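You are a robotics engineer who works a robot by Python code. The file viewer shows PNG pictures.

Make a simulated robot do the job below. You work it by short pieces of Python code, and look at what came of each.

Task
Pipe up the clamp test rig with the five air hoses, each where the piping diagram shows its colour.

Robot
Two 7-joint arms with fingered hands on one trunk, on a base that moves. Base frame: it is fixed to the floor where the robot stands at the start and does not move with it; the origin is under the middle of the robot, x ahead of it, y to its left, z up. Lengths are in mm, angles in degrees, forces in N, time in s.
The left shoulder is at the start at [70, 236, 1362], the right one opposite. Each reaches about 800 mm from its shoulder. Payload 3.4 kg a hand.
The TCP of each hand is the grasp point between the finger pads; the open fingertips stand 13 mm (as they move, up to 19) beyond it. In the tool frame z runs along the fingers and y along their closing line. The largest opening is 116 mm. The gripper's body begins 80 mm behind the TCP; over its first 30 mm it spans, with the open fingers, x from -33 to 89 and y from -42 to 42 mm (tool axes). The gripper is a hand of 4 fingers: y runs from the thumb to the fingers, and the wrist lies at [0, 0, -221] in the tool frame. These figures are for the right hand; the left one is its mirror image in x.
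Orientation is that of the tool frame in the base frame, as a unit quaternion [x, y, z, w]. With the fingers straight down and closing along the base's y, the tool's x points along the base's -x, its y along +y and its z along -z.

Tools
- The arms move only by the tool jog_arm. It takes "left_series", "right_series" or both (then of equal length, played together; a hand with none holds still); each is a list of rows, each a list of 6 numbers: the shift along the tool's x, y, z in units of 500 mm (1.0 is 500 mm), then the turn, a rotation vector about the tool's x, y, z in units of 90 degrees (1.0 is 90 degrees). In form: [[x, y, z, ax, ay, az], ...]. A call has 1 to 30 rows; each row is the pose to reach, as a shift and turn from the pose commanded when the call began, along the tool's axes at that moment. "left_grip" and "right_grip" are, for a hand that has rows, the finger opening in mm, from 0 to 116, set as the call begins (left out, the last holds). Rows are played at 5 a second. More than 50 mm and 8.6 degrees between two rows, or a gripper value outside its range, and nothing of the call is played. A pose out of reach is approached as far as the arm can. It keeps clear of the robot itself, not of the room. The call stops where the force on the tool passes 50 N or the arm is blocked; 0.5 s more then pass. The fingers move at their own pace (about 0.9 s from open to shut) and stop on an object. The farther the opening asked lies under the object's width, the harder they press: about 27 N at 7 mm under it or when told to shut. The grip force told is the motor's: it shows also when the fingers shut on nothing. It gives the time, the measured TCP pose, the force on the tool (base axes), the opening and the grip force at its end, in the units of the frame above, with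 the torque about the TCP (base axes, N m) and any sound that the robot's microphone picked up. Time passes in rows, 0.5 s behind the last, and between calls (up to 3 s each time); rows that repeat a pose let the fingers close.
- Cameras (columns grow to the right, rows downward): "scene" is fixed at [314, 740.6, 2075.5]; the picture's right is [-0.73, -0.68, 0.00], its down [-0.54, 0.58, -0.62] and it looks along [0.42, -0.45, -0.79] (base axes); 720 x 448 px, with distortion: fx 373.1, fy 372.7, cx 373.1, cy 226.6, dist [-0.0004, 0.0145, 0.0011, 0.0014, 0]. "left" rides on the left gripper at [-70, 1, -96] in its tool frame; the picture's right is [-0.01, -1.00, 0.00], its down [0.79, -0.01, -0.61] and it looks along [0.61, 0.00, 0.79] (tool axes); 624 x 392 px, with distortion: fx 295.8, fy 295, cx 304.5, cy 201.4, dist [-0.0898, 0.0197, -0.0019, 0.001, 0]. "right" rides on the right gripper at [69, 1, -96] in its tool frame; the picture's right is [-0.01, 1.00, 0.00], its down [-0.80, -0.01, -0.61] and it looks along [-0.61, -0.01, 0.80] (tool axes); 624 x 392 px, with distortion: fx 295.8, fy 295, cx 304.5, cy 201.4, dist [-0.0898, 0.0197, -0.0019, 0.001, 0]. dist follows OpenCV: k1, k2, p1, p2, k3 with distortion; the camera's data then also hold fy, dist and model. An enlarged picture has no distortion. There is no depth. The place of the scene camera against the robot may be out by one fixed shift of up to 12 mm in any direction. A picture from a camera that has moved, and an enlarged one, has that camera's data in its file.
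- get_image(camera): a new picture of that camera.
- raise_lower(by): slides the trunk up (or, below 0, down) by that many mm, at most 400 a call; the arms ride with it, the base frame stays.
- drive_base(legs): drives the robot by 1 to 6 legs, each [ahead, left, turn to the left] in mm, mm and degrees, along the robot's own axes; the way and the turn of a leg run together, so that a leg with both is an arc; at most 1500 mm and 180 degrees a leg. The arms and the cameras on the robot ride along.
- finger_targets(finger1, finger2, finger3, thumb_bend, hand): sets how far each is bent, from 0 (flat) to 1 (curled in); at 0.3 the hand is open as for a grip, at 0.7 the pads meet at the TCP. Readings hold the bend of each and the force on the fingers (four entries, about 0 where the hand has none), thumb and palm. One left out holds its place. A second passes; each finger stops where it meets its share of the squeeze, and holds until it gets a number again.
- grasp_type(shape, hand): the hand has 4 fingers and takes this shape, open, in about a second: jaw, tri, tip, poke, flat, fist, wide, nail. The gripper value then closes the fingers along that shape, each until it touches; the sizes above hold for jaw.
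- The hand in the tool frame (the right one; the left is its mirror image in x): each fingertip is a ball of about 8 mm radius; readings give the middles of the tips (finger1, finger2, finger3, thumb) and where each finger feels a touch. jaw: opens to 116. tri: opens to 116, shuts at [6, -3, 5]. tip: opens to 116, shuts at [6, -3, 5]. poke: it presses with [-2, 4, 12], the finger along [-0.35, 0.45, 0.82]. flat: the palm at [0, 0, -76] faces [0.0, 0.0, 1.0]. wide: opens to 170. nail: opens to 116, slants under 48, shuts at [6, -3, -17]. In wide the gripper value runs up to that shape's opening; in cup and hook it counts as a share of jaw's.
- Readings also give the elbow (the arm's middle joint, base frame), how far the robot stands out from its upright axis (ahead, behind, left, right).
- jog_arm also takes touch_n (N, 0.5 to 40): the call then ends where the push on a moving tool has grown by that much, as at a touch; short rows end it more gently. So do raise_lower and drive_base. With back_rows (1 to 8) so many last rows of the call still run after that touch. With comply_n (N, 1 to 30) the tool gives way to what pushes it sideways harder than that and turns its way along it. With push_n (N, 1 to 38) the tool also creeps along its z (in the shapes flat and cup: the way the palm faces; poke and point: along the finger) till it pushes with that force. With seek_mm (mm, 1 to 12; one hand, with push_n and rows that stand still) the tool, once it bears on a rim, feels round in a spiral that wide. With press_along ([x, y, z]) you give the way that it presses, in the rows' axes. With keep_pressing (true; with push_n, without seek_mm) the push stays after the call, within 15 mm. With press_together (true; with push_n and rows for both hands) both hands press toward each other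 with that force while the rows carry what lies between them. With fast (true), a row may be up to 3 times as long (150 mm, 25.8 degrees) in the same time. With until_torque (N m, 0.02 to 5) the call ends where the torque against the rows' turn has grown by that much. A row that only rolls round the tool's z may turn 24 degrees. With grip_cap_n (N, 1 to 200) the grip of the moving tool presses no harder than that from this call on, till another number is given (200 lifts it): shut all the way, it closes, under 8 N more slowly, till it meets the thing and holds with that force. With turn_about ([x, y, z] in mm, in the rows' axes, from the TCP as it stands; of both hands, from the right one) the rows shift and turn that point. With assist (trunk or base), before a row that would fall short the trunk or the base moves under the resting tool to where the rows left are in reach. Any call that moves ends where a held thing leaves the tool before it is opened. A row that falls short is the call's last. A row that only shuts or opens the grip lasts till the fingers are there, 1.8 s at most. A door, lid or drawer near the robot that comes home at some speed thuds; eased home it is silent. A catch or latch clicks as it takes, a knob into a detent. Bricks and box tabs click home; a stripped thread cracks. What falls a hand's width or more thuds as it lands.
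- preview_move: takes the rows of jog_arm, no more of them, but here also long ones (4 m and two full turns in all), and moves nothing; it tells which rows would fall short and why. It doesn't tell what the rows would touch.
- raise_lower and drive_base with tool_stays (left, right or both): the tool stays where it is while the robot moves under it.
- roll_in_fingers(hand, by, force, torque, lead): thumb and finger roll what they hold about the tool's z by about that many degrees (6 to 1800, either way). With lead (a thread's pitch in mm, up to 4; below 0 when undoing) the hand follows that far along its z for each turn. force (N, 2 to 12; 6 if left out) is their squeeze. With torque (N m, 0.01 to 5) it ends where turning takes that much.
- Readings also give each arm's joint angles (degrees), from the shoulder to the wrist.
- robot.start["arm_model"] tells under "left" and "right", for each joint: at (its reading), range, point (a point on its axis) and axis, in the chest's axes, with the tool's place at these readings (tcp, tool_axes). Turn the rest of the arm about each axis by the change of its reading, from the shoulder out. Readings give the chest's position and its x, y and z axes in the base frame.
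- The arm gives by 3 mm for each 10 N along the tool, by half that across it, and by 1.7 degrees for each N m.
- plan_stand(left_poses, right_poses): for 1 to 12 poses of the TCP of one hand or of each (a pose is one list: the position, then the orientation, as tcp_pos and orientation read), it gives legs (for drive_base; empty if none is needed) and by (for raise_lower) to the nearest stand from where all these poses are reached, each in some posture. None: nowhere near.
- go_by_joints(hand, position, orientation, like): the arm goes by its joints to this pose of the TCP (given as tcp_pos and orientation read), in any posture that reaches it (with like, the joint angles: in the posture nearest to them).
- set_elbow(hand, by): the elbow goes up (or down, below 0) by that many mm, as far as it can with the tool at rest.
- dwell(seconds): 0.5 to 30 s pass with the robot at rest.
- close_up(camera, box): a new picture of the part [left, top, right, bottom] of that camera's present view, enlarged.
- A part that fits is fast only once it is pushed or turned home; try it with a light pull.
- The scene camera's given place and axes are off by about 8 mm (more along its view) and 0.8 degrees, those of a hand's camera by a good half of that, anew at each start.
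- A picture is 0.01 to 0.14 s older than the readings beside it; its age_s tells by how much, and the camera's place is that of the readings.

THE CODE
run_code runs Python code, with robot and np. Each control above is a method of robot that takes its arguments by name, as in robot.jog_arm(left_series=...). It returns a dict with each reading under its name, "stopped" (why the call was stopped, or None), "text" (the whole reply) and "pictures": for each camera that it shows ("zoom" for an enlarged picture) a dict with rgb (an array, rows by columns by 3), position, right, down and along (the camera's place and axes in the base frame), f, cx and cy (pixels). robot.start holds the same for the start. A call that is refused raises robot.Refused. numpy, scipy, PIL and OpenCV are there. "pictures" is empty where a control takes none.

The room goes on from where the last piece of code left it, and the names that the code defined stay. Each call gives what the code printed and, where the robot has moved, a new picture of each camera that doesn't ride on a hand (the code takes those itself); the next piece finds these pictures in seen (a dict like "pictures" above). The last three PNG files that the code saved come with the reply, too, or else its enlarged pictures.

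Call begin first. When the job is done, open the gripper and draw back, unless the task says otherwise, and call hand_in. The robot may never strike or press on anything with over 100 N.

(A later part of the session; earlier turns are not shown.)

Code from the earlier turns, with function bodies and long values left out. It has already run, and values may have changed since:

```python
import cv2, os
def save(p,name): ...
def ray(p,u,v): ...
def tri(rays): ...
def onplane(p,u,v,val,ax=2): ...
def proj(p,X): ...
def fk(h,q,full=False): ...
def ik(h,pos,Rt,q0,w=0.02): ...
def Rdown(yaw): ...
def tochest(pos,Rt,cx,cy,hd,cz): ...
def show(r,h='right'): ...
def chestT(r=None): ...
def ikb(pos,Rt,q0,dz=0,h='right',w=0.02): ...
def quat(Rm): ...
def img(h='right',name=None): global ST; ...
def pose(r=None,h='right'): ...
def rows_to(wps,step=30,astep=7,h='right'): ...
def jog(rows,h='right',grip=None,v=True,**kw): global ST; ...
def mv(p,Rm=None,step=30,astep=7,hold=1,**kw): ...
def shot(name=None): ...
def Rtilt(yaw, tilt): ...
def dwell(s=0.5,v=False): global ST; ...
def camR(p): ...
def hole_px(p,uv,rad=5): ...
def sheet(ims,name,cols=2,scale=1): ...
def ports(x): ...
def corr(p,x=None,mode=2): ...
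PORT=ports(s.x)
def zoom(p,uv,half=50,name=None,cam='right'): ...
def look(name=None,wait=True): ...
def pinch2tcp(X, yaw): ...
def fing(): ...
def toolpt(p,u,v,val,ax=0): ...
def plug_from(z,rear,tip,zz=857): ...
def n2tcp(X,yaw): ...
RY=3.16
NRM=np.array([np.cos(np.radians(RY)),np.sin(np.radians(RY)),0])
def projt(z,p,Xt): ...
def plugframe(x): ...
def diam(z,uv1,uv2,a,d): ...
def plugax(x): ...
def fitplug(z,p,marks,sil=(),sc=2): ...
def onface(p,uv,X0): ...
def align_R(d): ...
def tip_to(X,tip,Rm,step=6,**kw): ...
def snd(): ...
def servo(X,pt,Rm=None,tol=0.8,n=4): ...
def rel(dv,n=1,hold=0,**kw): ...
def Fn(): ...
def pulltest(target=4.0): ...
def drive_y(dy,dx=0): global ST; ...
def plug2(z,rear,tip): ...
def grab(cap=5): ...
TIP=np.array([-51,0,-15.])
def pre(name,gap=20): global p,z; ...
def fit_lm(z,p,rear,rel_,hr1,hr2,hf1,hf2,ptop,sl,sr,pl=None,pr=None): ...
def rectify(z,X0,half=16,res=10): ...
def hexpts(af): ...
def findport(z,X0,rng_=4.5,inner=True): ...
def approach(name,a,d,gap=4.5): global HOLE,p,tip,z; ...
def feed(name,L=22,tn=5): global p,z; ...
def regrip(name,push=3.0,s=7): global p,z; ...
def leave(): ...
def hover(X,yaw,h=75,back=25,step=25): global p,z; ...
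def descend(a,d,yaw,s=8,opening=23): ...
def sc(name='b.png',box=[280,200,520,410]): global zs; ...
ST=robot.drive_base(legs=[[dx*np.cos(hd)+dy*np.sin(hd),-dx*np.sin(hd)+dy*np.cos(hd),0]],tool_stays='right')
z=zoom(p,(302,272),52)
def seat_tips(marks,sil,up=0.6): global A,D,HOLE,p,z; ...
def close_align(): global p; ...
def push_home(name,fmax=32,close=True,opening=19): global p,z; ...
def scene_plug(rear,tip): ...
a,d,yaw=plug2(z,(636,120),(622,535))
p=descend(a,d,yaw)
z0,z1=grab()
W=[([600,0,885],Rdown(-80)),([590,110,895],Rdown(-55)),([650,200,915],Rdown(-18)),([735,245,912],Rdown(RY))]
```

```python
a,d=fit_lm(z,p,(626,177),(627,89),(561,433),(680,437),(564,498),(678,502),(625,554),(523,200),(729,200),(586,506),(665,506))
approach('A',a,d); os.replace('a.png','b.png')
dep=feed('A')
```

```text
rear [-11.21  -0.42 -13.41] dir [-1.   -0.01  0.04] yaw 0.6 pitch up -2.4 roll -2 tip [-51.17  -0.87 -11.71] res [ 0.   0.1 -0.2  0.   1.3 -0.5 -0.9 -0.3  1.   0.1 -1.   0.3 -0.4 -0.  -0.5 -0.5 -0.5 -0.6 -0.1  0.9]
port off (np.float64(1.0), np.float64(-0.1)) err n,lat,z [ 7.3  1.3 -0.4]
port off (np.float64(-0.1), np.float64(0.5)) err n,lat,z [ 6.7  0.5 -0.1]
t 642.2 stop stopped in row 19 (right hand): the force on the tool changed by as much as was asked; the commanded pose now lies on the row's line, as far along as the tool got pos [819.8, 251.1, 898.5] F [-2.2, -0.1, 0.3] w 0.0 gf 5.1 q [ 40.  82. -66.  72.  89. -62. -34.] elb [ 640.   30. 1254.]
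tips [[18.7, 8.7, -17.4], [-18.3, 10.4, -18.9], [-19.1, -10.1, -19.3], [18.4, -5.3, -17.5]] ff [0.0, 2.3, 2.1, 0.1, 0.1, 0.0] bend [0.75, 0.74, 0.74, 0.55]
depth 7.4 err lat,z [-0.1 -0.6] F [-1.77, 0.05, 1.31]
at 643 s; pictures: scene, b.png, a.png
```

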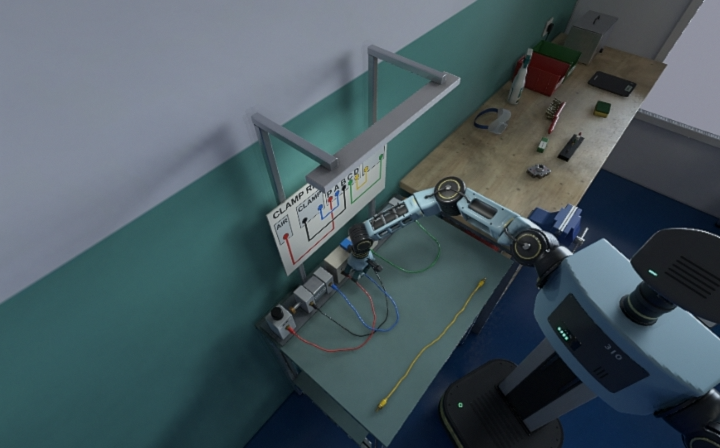

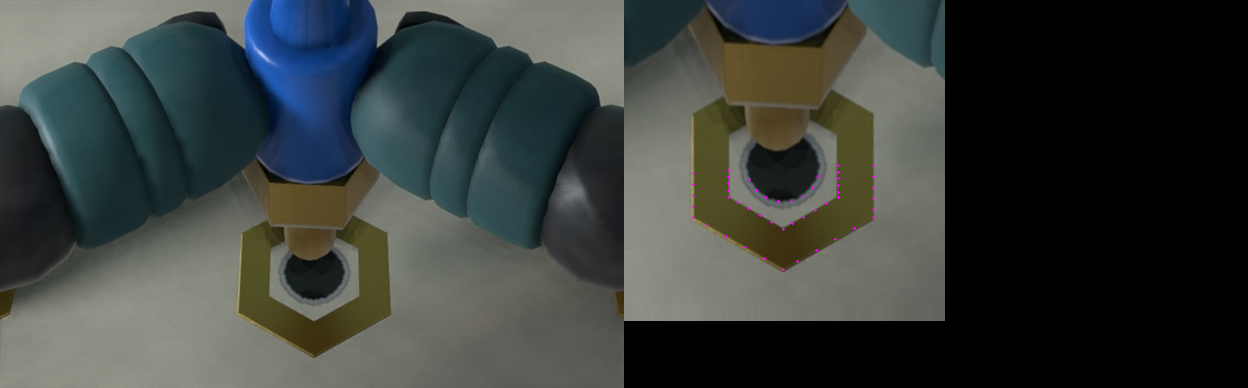

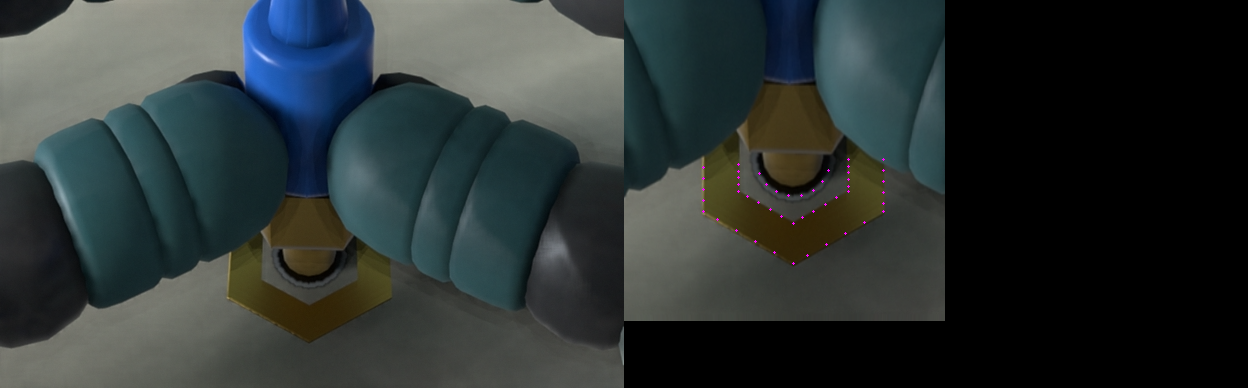

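```python
rel([0,0,1.5],2,hold=1); fing()
jog([[0]*6]*4,grip=18)
p=look('a.png'); z=zoom(p,(302,268),52); sheet([z],'b.png',1,2)
```

```text
t 643.5 stop None pos [821.1, 250.2, 899.0] F [-2.5, 0.2, 0.2] w 0.0 gf 5.0 q [ 40.  82. -66.  73.  89. -63. -34.] elb [ 642.   27. 1252.]
tips [[18.7, 8.7, -17.4], [-18.3, 10.4, -18.9], [-19.4, -8.3, -19.3], [18.4, -5.3, -17.5]] ff [0.0, 1.9, 1.4, 0.0, 0.1, 0.0] bend [0.75, 0.74, 0.75, 0.55]
t 645.0 stop None pos [821.3, 250.7, 900.6] F [0.4, 0.4, -0.4] w 17.8 gf 0.0 q [ 40.  82. -66.  72.  90. -63. -34.] elb [ 642.   27. 1252.]
at 646 s; pictures: scene, a.png, b.png
```

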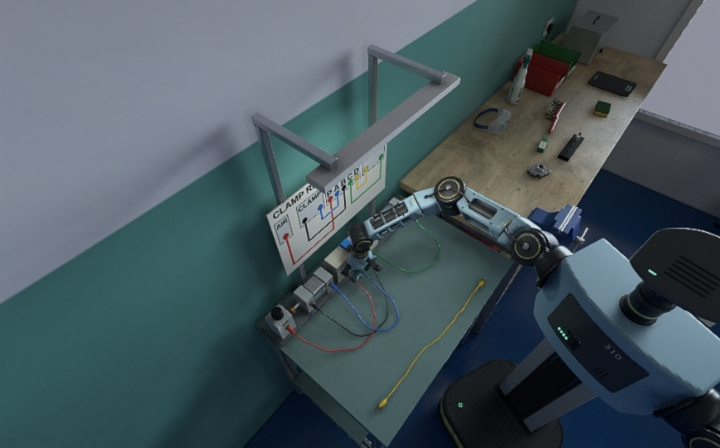

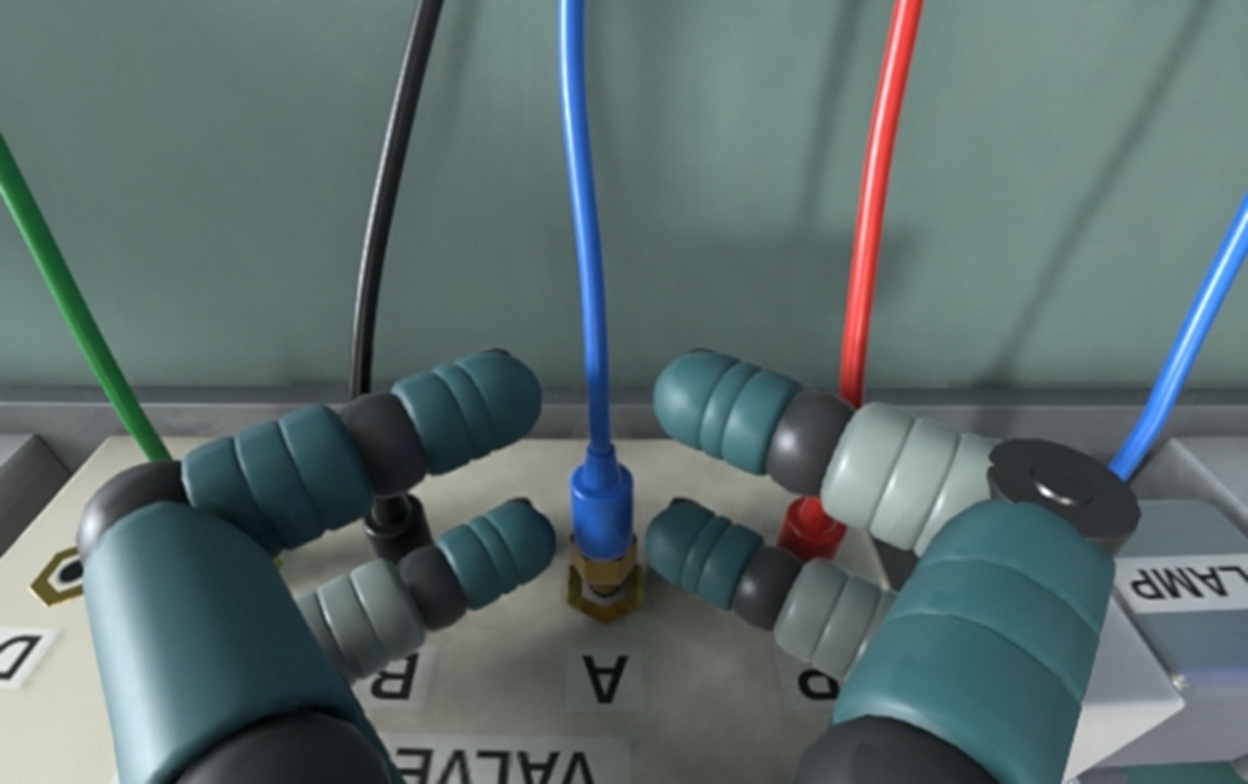

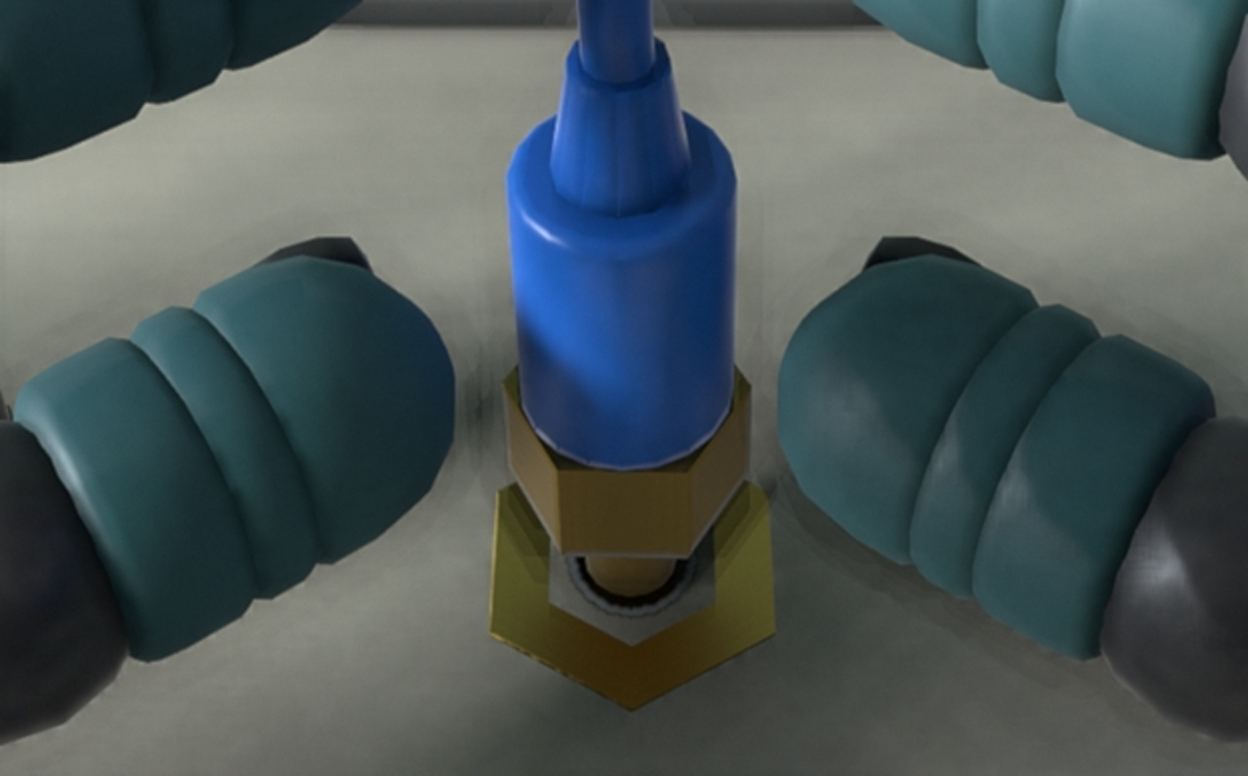

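```python
marks=[((0,0,0),(621,169)),((-8,0,0),(618,60)),((18,-3.7,6.5),(558,469)),((18,3.7,6.5),(690,472)),((26,-3.7,6.5),(562,552)),((26,3.7,6.5),(688,556)),((18,-7.45,0),(503,383)),((18,7.45,0),(751,387))]; sil=[(6.5,(507,188)),(6.5,(737,188))]
jog([[0]*6]*4,grip=16.5)
seat_tips(marks,sil,up=1.0)
```

```text
t 646.5 stop None pos [821.3, 250.6, 900.6] F [0.0, 0.7, 1.3] w 16.2 gf 0.2 q [ 40.  82. -66.  72.  90. -63. -34.] elb [ 642.   27. 1252.]
rear [-8.06 -0.68 -9.61] dir [-1.    0.01 -0.02] yaw -0.4 pitch up 0.9 roll -2 tip [-48.05  -0.38 -10.21] res [ 0.2 -0.1  0.3  0.1  0.6  0.2 -1.2 -0.1  0.8  0.7 -0.5  0.1  0.6 -0.4 -0.4 -0.5 -0.8 -0.6 -0.1  2.1]
7 [-26.8  -0.5  -2.4]
40 [ 6.1  0.  -0.5]
t 648.2 stop None pos [818.3, 249.5, 891.8] F [-0.7, 0.5, 1.3] w 16.2 gf 0.0 q [ 40.  82. -66.  73.  88. -61. -32.] elb [ 644.   28. 1254.]
tips [[18.4, 16.0, -16.4], [-19.0, 16.2, -17.0], [-18.5, -16.5, -16.8], [18.8, -16.0, -17.4]] ff [0.0, 0.0, 1.1, 0.1, 0.0, 0.0] bend [0.7, 0.7, 0.7, 0.48]
 servo err n,lat,z [0.2 0.6 1.3]
 servo err n,lat,z [-0.6  0.2 -0.5]
[0.12, 0.08, -0.23] [0.0, 0.0, 0.0, 0.1, 0.0, 0.0]
at 650 s; pictures: scene, a.png
```

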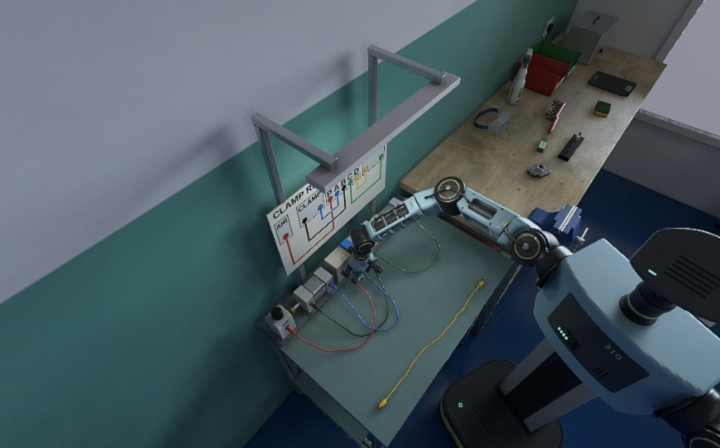

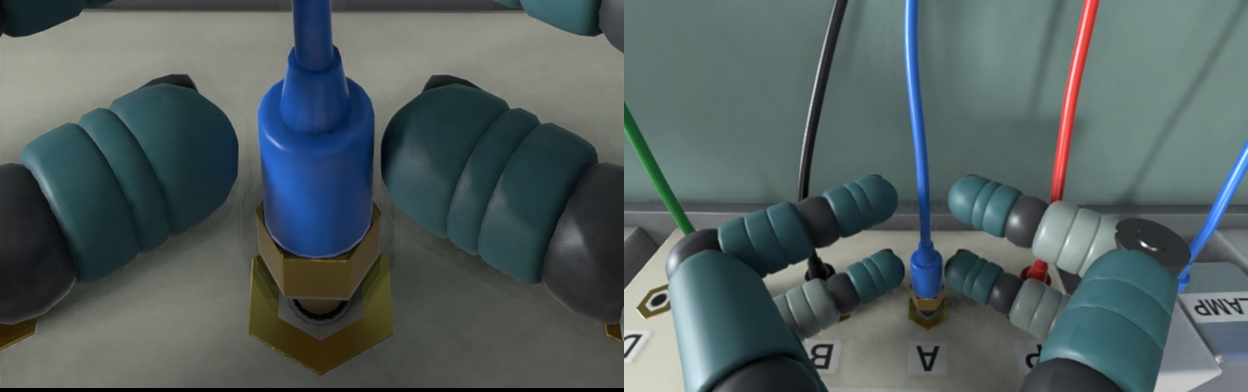

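```python
close_align()
if push_home('A',close=False,opening=16.5): leave(); p=look('c.png'); sc()
```

```text
t 652.1 stop None pos [819.2, 249.8, 893.3] F [-0.1, 0.3, 0.7] w 0.1 gf 26.5 q [ 40.  82. -66.  74.  89. -61. -32.] elb [ 646.   30. 1254.]
tips [[18.2, 5.9, -18.1], [-19.4, 10.6, -18.7], [-18.7, -11.3, -18.1], [18.7, -4.9, -18.3]] ff [0.1, 23.1, 22.9, 0.0, 0.0, 0.1] bend [0.76, 0.73, 0.74, 0.57]
to axis [0.54 0.9 ]
t 653.5 stop None pos [817.9, 250.1, 893.3] F [0.4, 0.0, 0.0] w 0.1 gf 26.6 q [ 40.  82. -66.  74.  88. -61. -32.] elb [ 646.   30. 1254.]
[0.19, -0.25, 0.57] [0.0, 22.4, 23.2, 0.0, 0.0, 0.1]
0 [818.3, 250.1, 893.2] [-2.98, -0.35, 0.06] [22.5, 23.2]  
1 [820.0, 250.2, 893.2] [-3.83, -0.87, 0.21] [22.6, 23.0]  
2 [820.6, 250.7, 895.2] [-6.05, -0.55, -0.18] [22.5, 23.0]  
3 [821.6, 250.4, 893.8] [-8.19, -1.34, -0.13] [22.2, 23.5]  
4 [823.7, 249.9, 893.1] [-10.85, -1.22, -0.35] [22.6, 23.5]  
5 [827.3, 250.2, 894.0] [-11.38, -1.1, -0.19] [23.0, 23.7]  
6 [826.8, 251.0, 894.8] [-9.9, -1.15, 0.09] [22.6, 23.5] snap 
7 [827.0, 251.2, 894.7] [-13.5, -1.62, 0.44] [22.9, 24.2]  
8 [827.5, 250.7, 893.9] [-17.25, -2.19, 0.22] [22.8, 24.3]  
9 [827.7, 250.6, 894.0] [-21.47, -2.42, -0.2] [22.9, 23.8]  
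pull 3.9 at [826.9 250.4 893. ]
t 667.7 stop None pos [824.8, 249.4, 894.0] F [0.4, 0.7, 0.5] w 16.9 gf 0.1 q [ 40.  81. -65.  71.  89. -62. -34.] elb [ 644.   30. 1251.]
[0.0, 0.1, 0.0, 0.1, 0.0, 0.0]
t 670.0 stop None pos [796.5, 247.3, 975.7] F [-0.4, 0.5, -0.6] w 16.9 gf 0.1 q [ 42.  93. -62.  89.  90. -69. -26.] elb [ 640.   -7. 1296.]
at 671 s; pictures: scene, a.png, c.png, b.png
```

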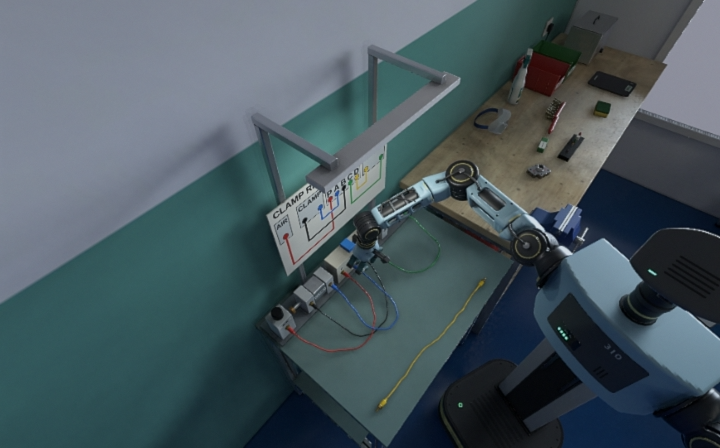

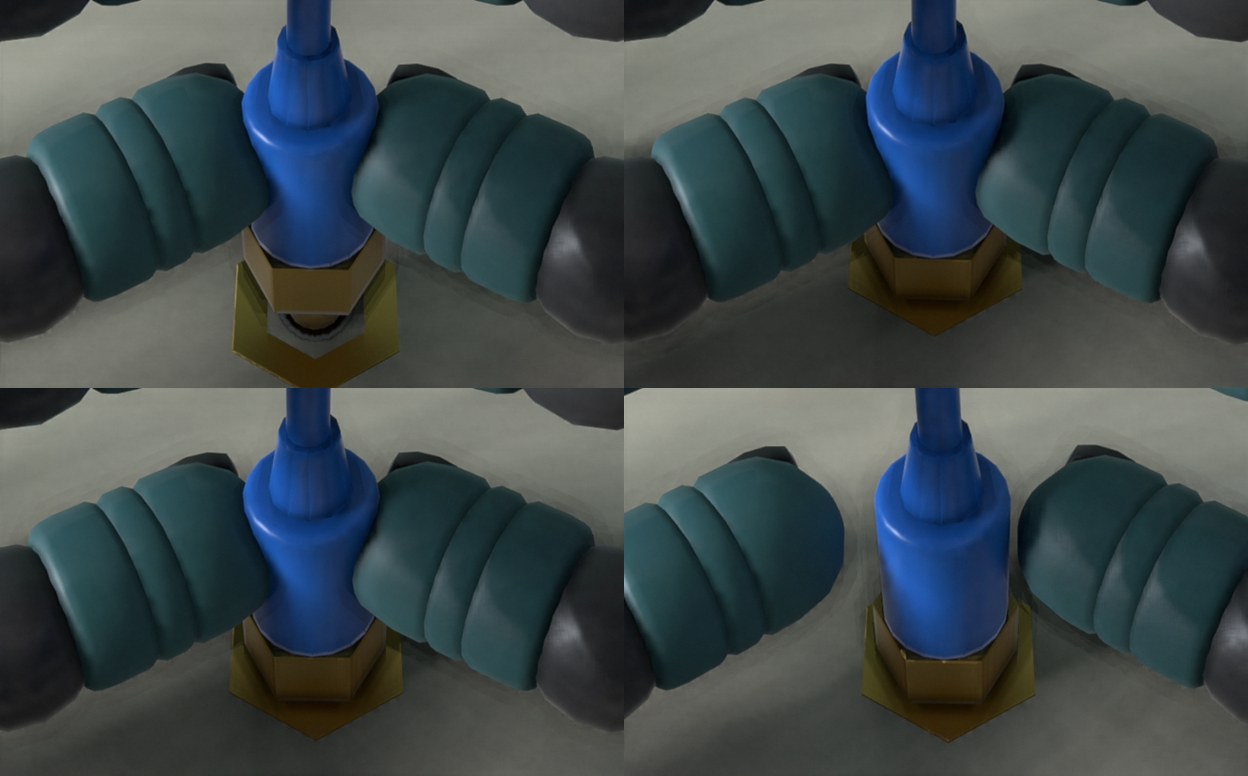

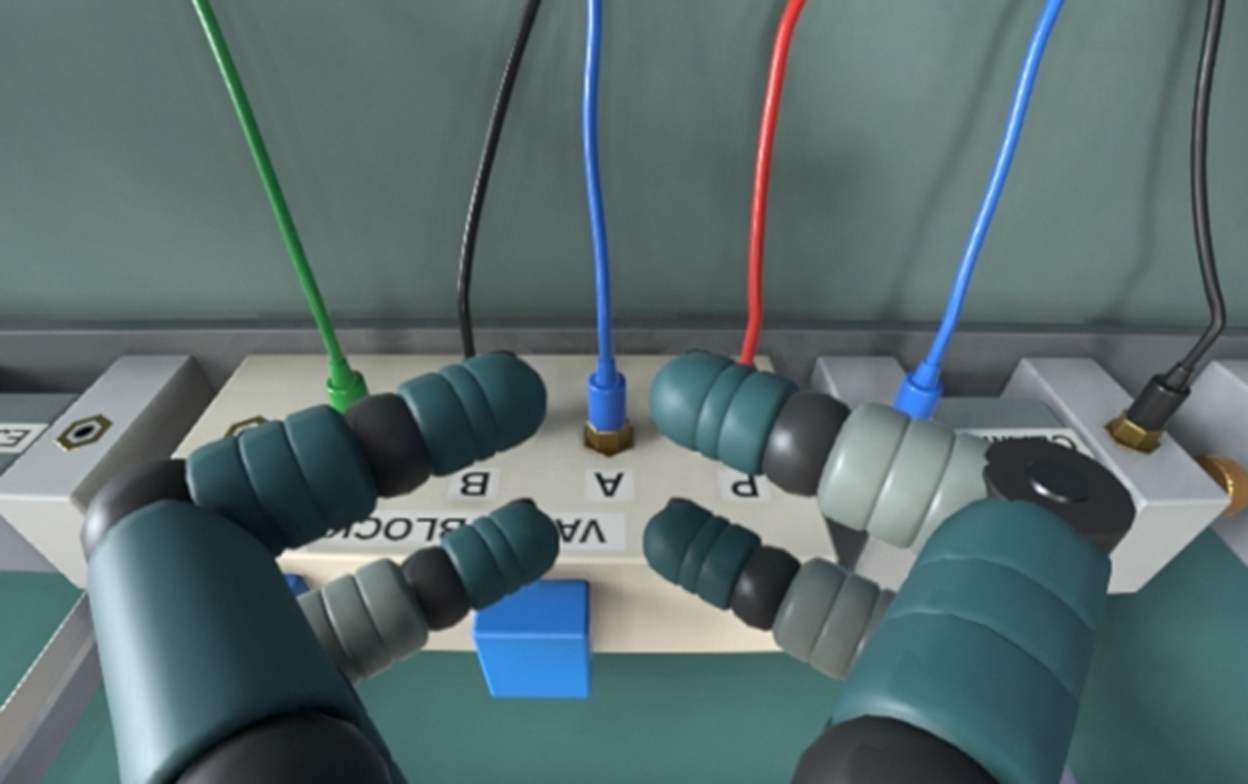

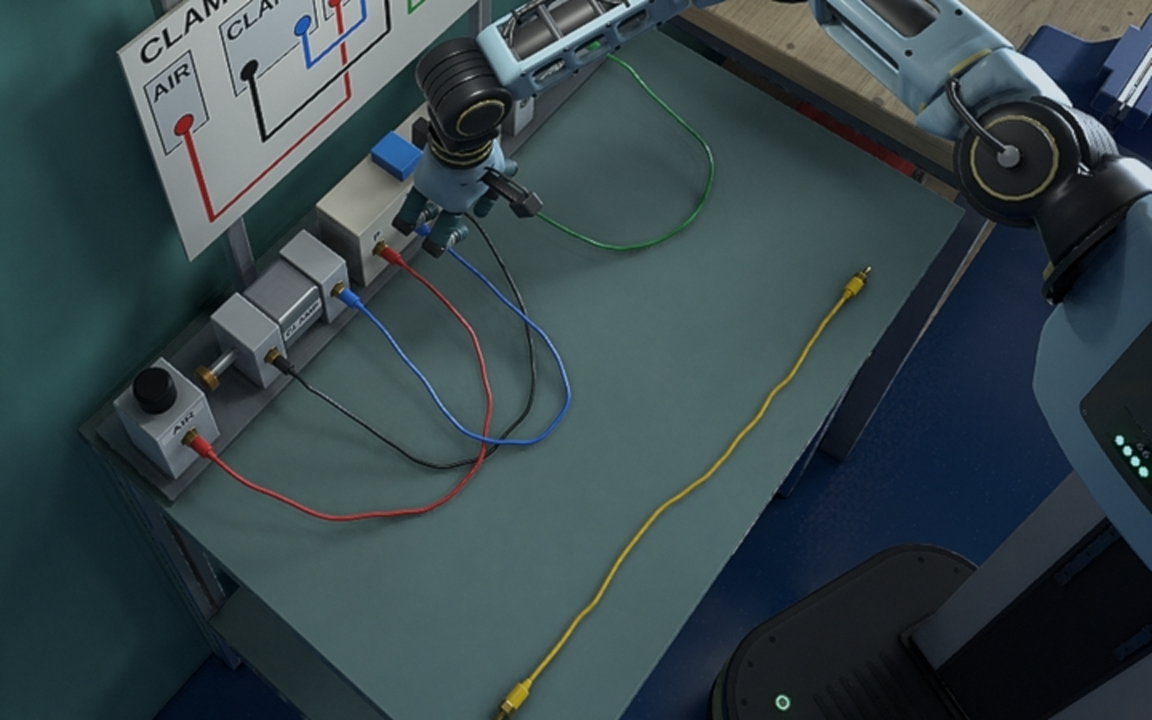

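```python
a,d,yaw=scene_plug((851,293),(869,268))
mv([730,80,1000],Rdown(-45),step=30,grip=23)
drive_y(-25,-175)
hover(a+8*d,yaw,h=75,back=15)
```

```text
rear [483.99 -24.44 857.  ] tip [486.52 -64.09 857.  ] yaw -86.4 len 39.7
t 672.6 stop None pos [728.2, 79.5, 999.2] F [-0.4, 0.4, -0.2] w 22.5 gf 0.0 q [ 43. 128. -82. 115. 106. -51.   8.] elb [ 560. -101. 1407.]
t 674.6 stop None pos [550.4, 57.0, 1001.2] F [-0.2, 0.3, -0.1] w 22.5 gf 0.1 q [ 43. 128. -82. 115. 106. -51.   8.] elb [ 384. -127. 1404.]
[-46.2, 60.6, 70.5]
t 676.5 stop None pos [473.7, -8.2, 923.4] F [0.3, 0.1, -0.3] w 22.6 gf 0.0 q [  33.  129. -100.  125.   92.  -25.   58.] elb [ 385. -114. 1418.]
at 677 s; pictures: scene, a.png, b.png
```

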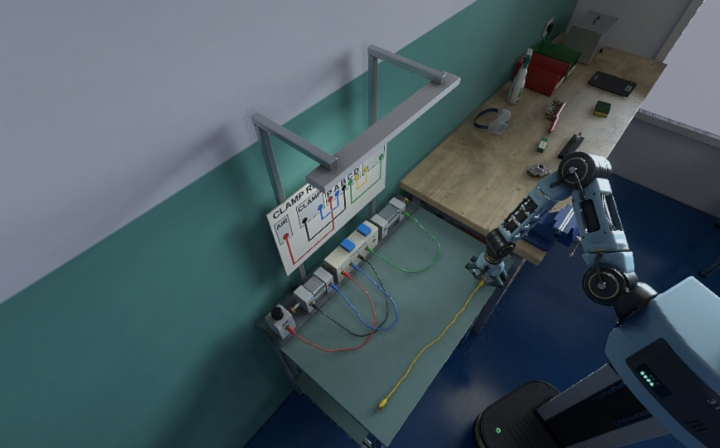

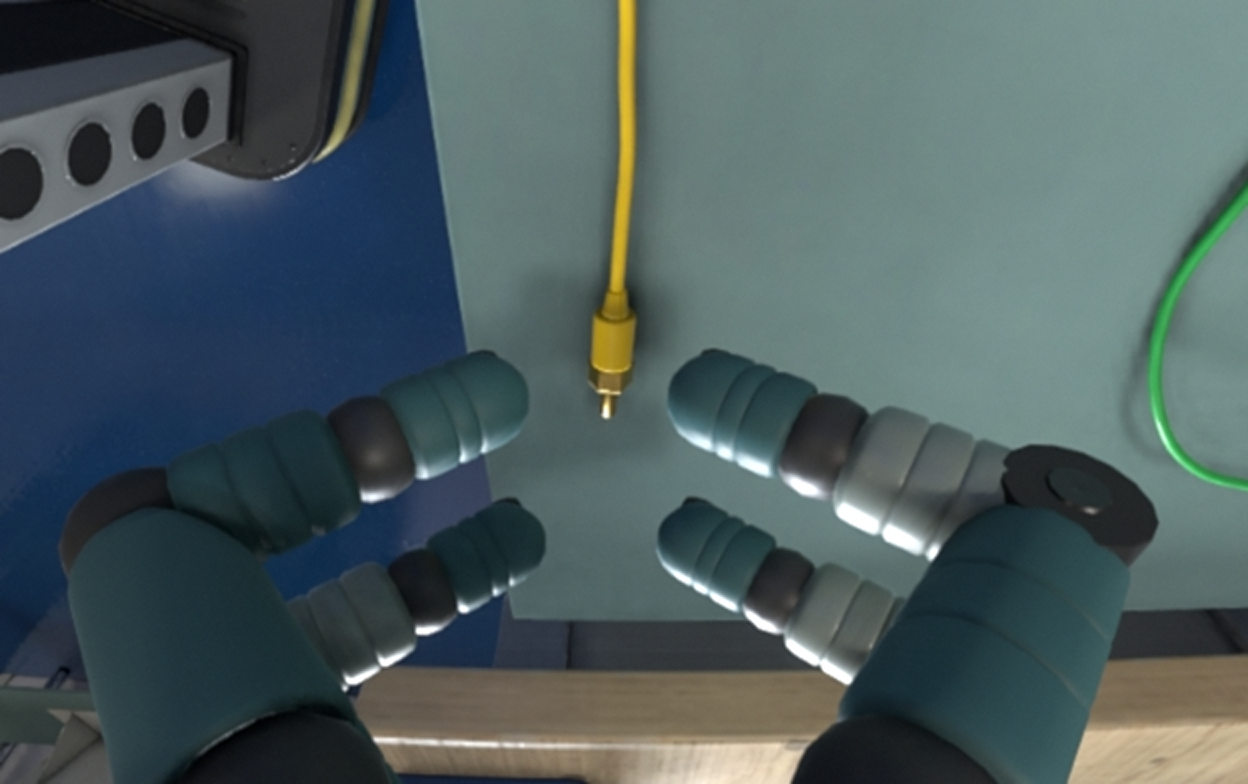

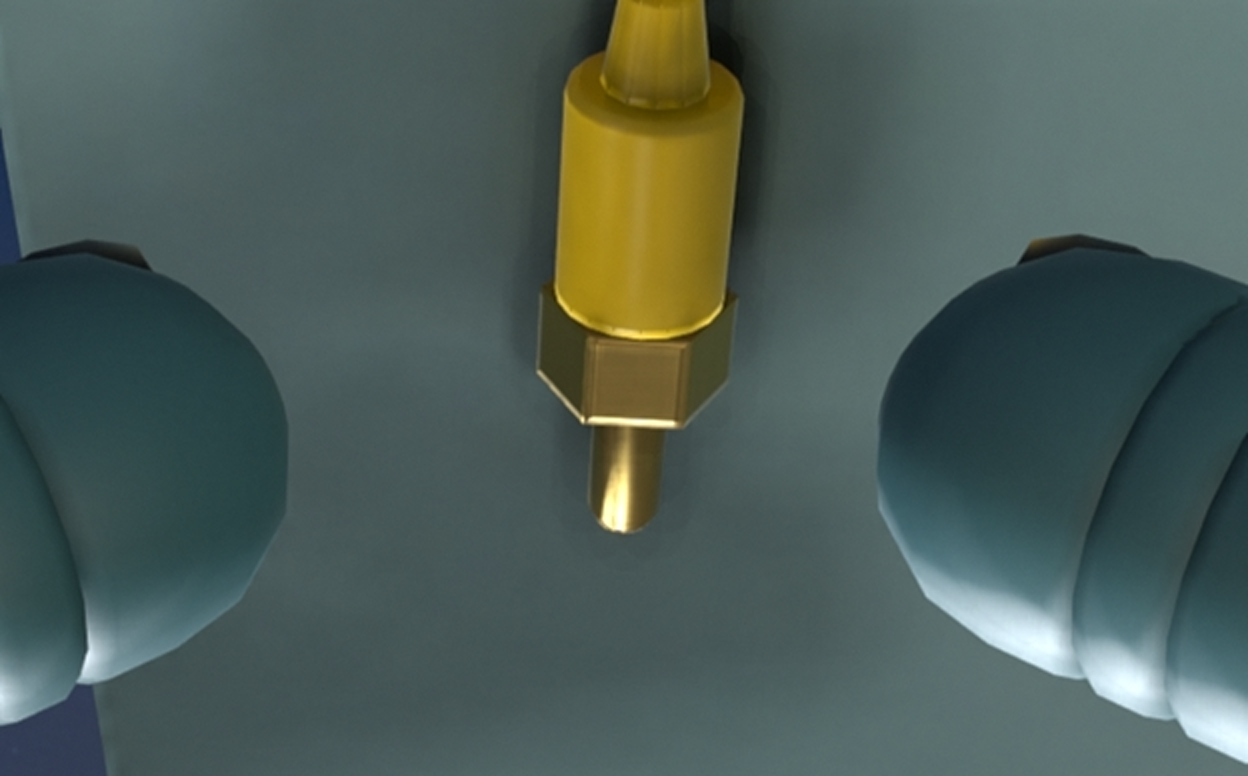

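```python
a,d,yaw=plug2(z,(654,87),(623,513))
p=descend(a,d,yaw)
z0,z1=grab(); sheet([z0,z1],'c.png')
assert min(ST['right_finger forces'][1:3])>3
mv([520,10,960],Rdown(-60),step=20,astep=7)
drive_y(10,172); fing()
mv([745,42,945],Rdown(RY),step=20,astep=7)
mv(PORT['E1']-NRM*42-Rdown(RY)@TIP,Rdown(RY),step=16)
pre('E1')
```

```text
rear [475.32 -22.52 857.  ] tip [475.43 -61.84 857.  ] yaw -89.9 len 39.3
t 681.1 stop None pos [475.6, -10.2, 851.4] F [0.0, 0.2, 0.1] w 22.6 gf 0.1 q [  32.  114. -106.  116.   76.  -18.   78.] elb [ 427.  -90. 1364.]
 servo err n,lat,z [ 1.1 -0.1 -1.4]
 servo err n,lat,z [-0.7  1.  -1. ]
 servo err n,lat,z [ 0.5 -1.2  0.6]
t 685.6 stop stopped in row 7 (right hand): the force on the tool changed by as much as was asked; the commanded pose now lies on the row's line, as far along as the tool got pos [474.9, -11.2, 842.3] F [-0.1, -0.1, -0.4] w 22.6 gf 0.0 q [  32.  112. -106.  114.   74.  -17.   80.] elb [ 429.  -89. 1354.]
t 688.5 stop None pos [475.2, -9.4, 842.5] F [0.4, 0.8, 1.4] w 1.6 gf 5.6 q [  32.  112. -106.  114.   74.  -17.   81.] elb [ 432.  -91. 1353.]
tips [[19.1, 7.0, -16.8], [-18.7, 10.8, -17.2], [-18.9, -12.2, -17.7], [19.2, -6.8, -16.7]] ff [0.0, 4.0, 4.1, 0.1, 0.0, 0.0] bend [0.76, 0.73, 0.73, 0.54]
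t 689.7 stop None pos [474.9, -8.8, 864.4] F [-0.6, -0.3, 0.2] w 1.5 gf 5.3 q [  31.  117. -104.  118.   79.  -19.   76.] elb [ 418.  -94. 1378.]
tips [[19.1, 7.0, -16.8], [-18.7, 10.8, -17.2], [-18.9, -12.2, -17.7], [19.2, -6.8, -16.7]] ff [0.1, 3.9, 4.1, 0.1, 0.0, 0.0] bend [0.76, 0.73, 0.73, 0.54]
t 692.5 stop None pos [521.2, 9.7, 960.2] F [-0.2, -0.5, -0.6] w 1.5 gf 4.4 q [ 37. 131. -92. 119. 105. -37.  20.] elb [ 380. -117. 1421.]
t 694.8 stop None pos [692.4, 19.6, 960.6] F [0.0, 0.0, -0.1] w 1.5 gf 4.8 q [ 37. 131. -92. 119. 105. -37.  20.] elb [ 549. -111. 1423.]
[126.7, 66.6, 70.3]
tips [[19.1, 7.0, -16.8], [-18.7, 10.8, -17.2], [-18.9, -12.2, -17.7], [19.2, -6.8, -16.7]] ff [0.0, 3.8, 3.8, 0.1, 0.0, 0.1] bend [0.76, 0.73, 0.73, 0.54]
t 697.6 stop None pos [744.1, 40.6, 945.2] F [0.3, -0.6, -0.2] w 1.5 gf 5.0 q [ 45. 121. -92. 106. 105. -45. -45.] elb [ 577. -104. 1375.]
t 699.2 stop None pos [782.5, 43.4, 895.4] F [-0.2, -0.4, -0.3] w 1.5 gf 4.9 q [ 46. 109. -97.  91. 109. -43. -51.] elb [ 607.  -79. 1336.]
t 700.4 stop None pos [803.0, 44.8, 895.2] F [0.0, 0.4, -0.9] w 1.5 gf 5.5 q [ 47. 107. -97.  85. 112. -44. -54.] elb [ 611.  -74. 1328.]
tips [[19.1, 7.0, -16.8], [-18.7, 10.8, -17.2], [-18.9, -12.2, -17.7], [19.2, -6.8, -16.7]] ff [0.1, 3.6, 3.6, 0.1, 0.0, 0.0] bend [0.76, 0.73, 0.73, 0.54]
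port px [[607.15 665.9 ]] [[638.39 718.43]]
at 701 s; pictures: scene, c.png, a.png, b.png
```

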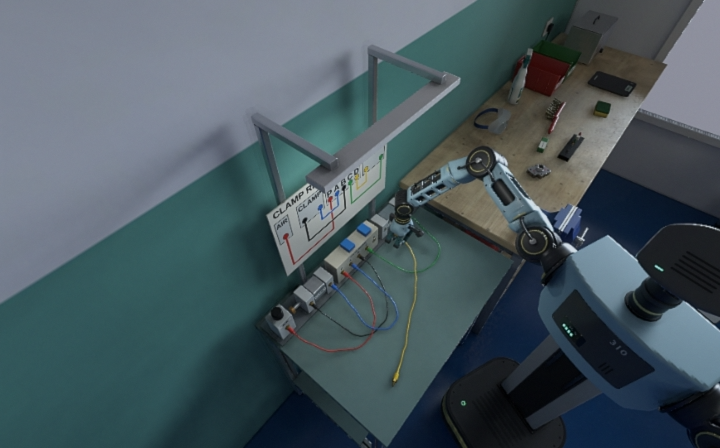

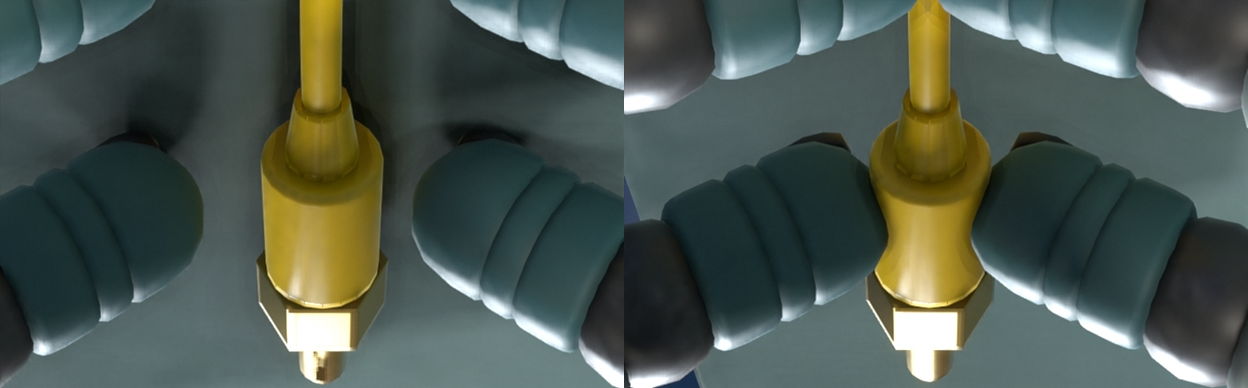

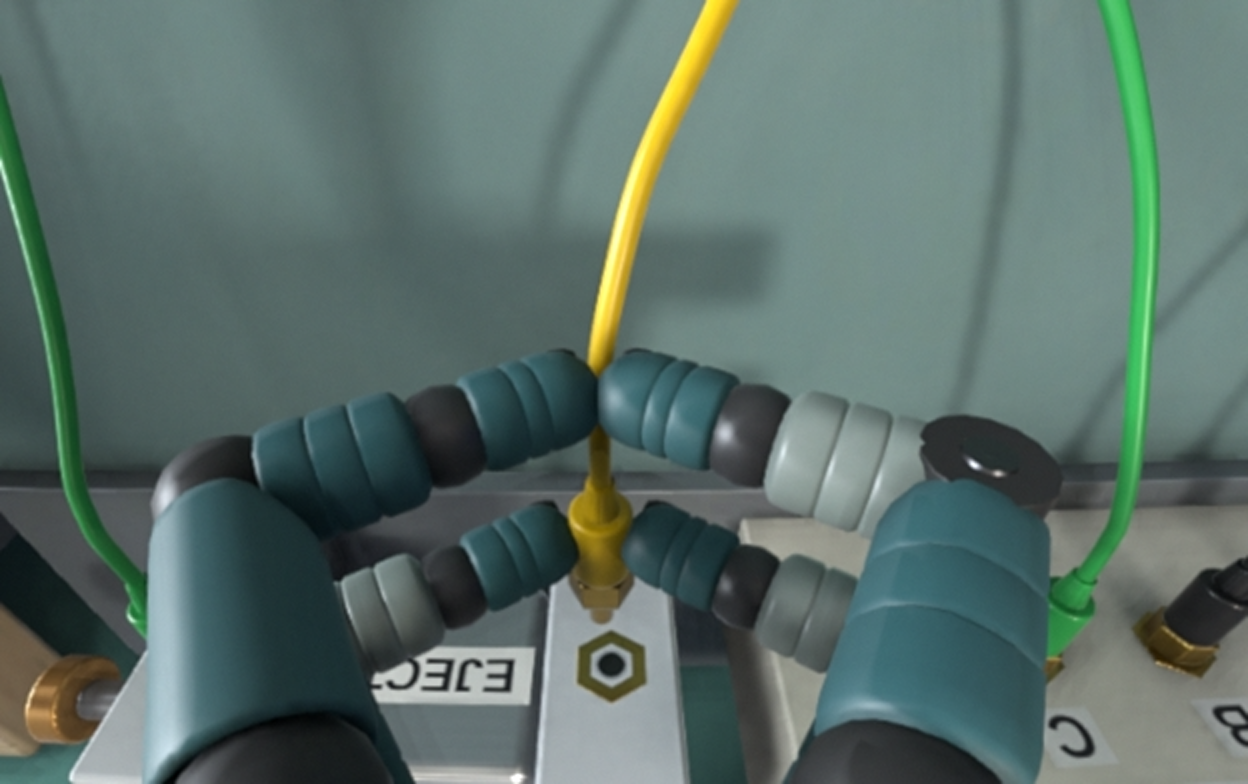

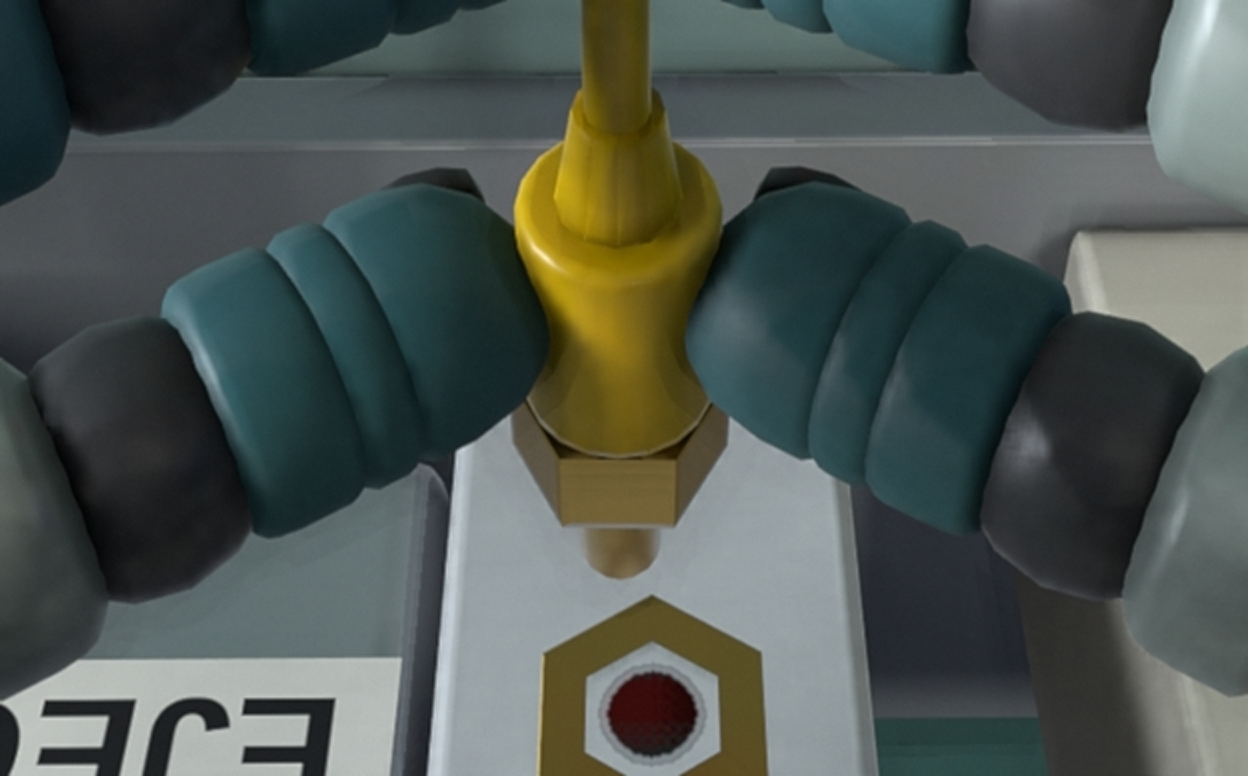

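```python
a,d=fit_lm(z,p,(618,198),(617,108),(559,458),(678,459),(562,525),(675,526),(621,578),(514,220),(722,220),(583,531),(660,531))
approach('E1',a,d); os.replace('a.png','b.png')
dep=feed('E1')
```

```text
rear [-11.8   -0.93 -14.62] dir [-1.   -0.01  0.03] yaw 0.3 pitch up -1.7 roll 0 tip [-51.78  -1.16 -13.4 ] res [-0.1  0.1 -0.1  0.4  0.8 -0.3 -1.1 -0.4  0.8 -0.1 -0.6 -0.3 -0.   0.3 -0.1 -0.2 -1.7 -1.7 -0.   0.5]
port off (np.float64(0.8), np.float64(-0.7)) err n,lat,z [ 7.5  1.6 -1.5]
port off (np.float64(1.3), np.float64(-0.7)) err n,lat,z [ 6.7  0.6 -0.4]
port off (np.float64(1.3), np.float64(-0.7)) err n,lat,z [ 6.7  0.6 -0.4]
port off (np.float64(1.7), np.float64(0.2)) err n,lat,z [ 5.4 -0.4  0.7]
t 709.9 stop stopped in row 15 (right hand): the force on the tool changed by as much as was asked; the commanded pose now lies on the row's line, as far along as the tool got pos [829.9, 47.8, 896.6] F [-1.7, 0.0, -0.7] w 1.4 gf 5.5 q [ 48. 104. -96.  79. 113. -45. -58.] elb [ 618.  -64. 1316.]
tips [[19.1, 7.0, -16.8], [-18.7, 10.8, -17.2], [-18.9, -12.2, -17.7], [19.2, -6.8, -16.7]] ff [0.0, 3.8, 3.6, 0.1, 0.0, 0.0] bend [0.76, 0.73, 0.73, 0.54]
depth 6.8 err lat,z [ 0.  -0.2] F [-1.23, -0.12, -0.25]
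at 710 s; pictures: scene, b.png, a.png
```

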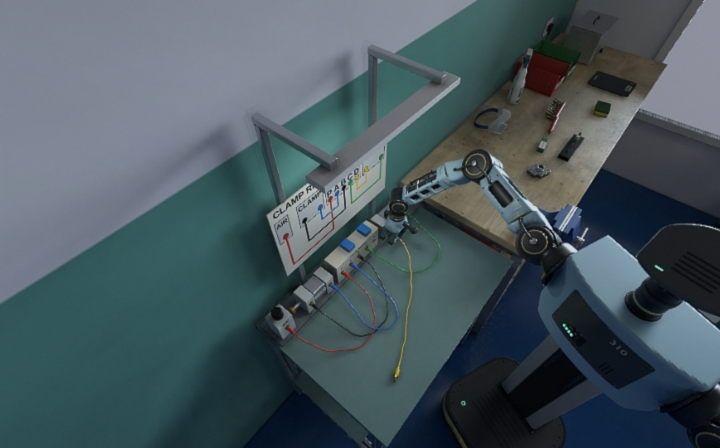

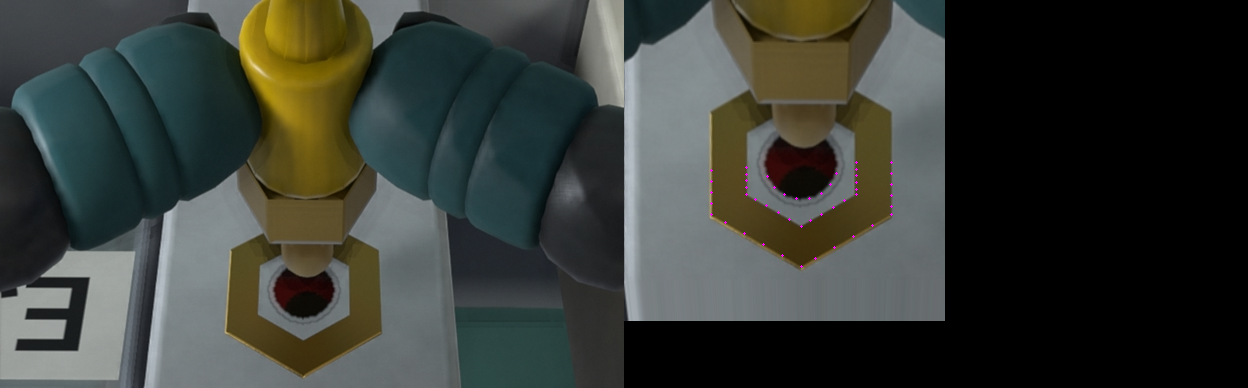

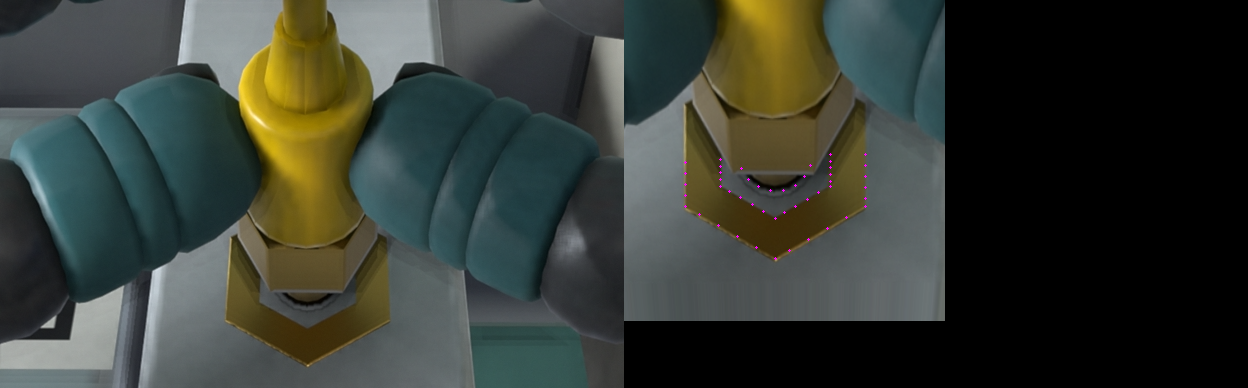

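```python
regrip('E1',push=3.5); print(ST['right_finger forces'])
```

```text
t 711.5 stop None pos [831.5, 47.6, 896.3] F [-4.5, 0.7, -0.1] w 1.4 gf 4.9 q [ 48. 103. -96.  78. 113. -46. -58.] elb [ 618.  -63. 1314.]
Fn -4.4
depth 8.5
t 713.5 stop None pos [832.6, 48.8, 896.1] F [0.3, 0.1, 0.7] w 21.4 gf 0.1 q [ 48. 103. -96.  78. 113. -46. -58.] elb [ 618.  -61. 1314.]
 servo err n,lat,z [-0.7  1.1 -0.9]
 servo err n,lat,z [ 0.5 -0.4  0.7]
 servo err n,lat,z [ 0.5 -0.3  0.7]
[0.0, 0.0, 0.0, 0.0, 0.1, 0.0]
at 717 s; pictures: scene, a.png
```

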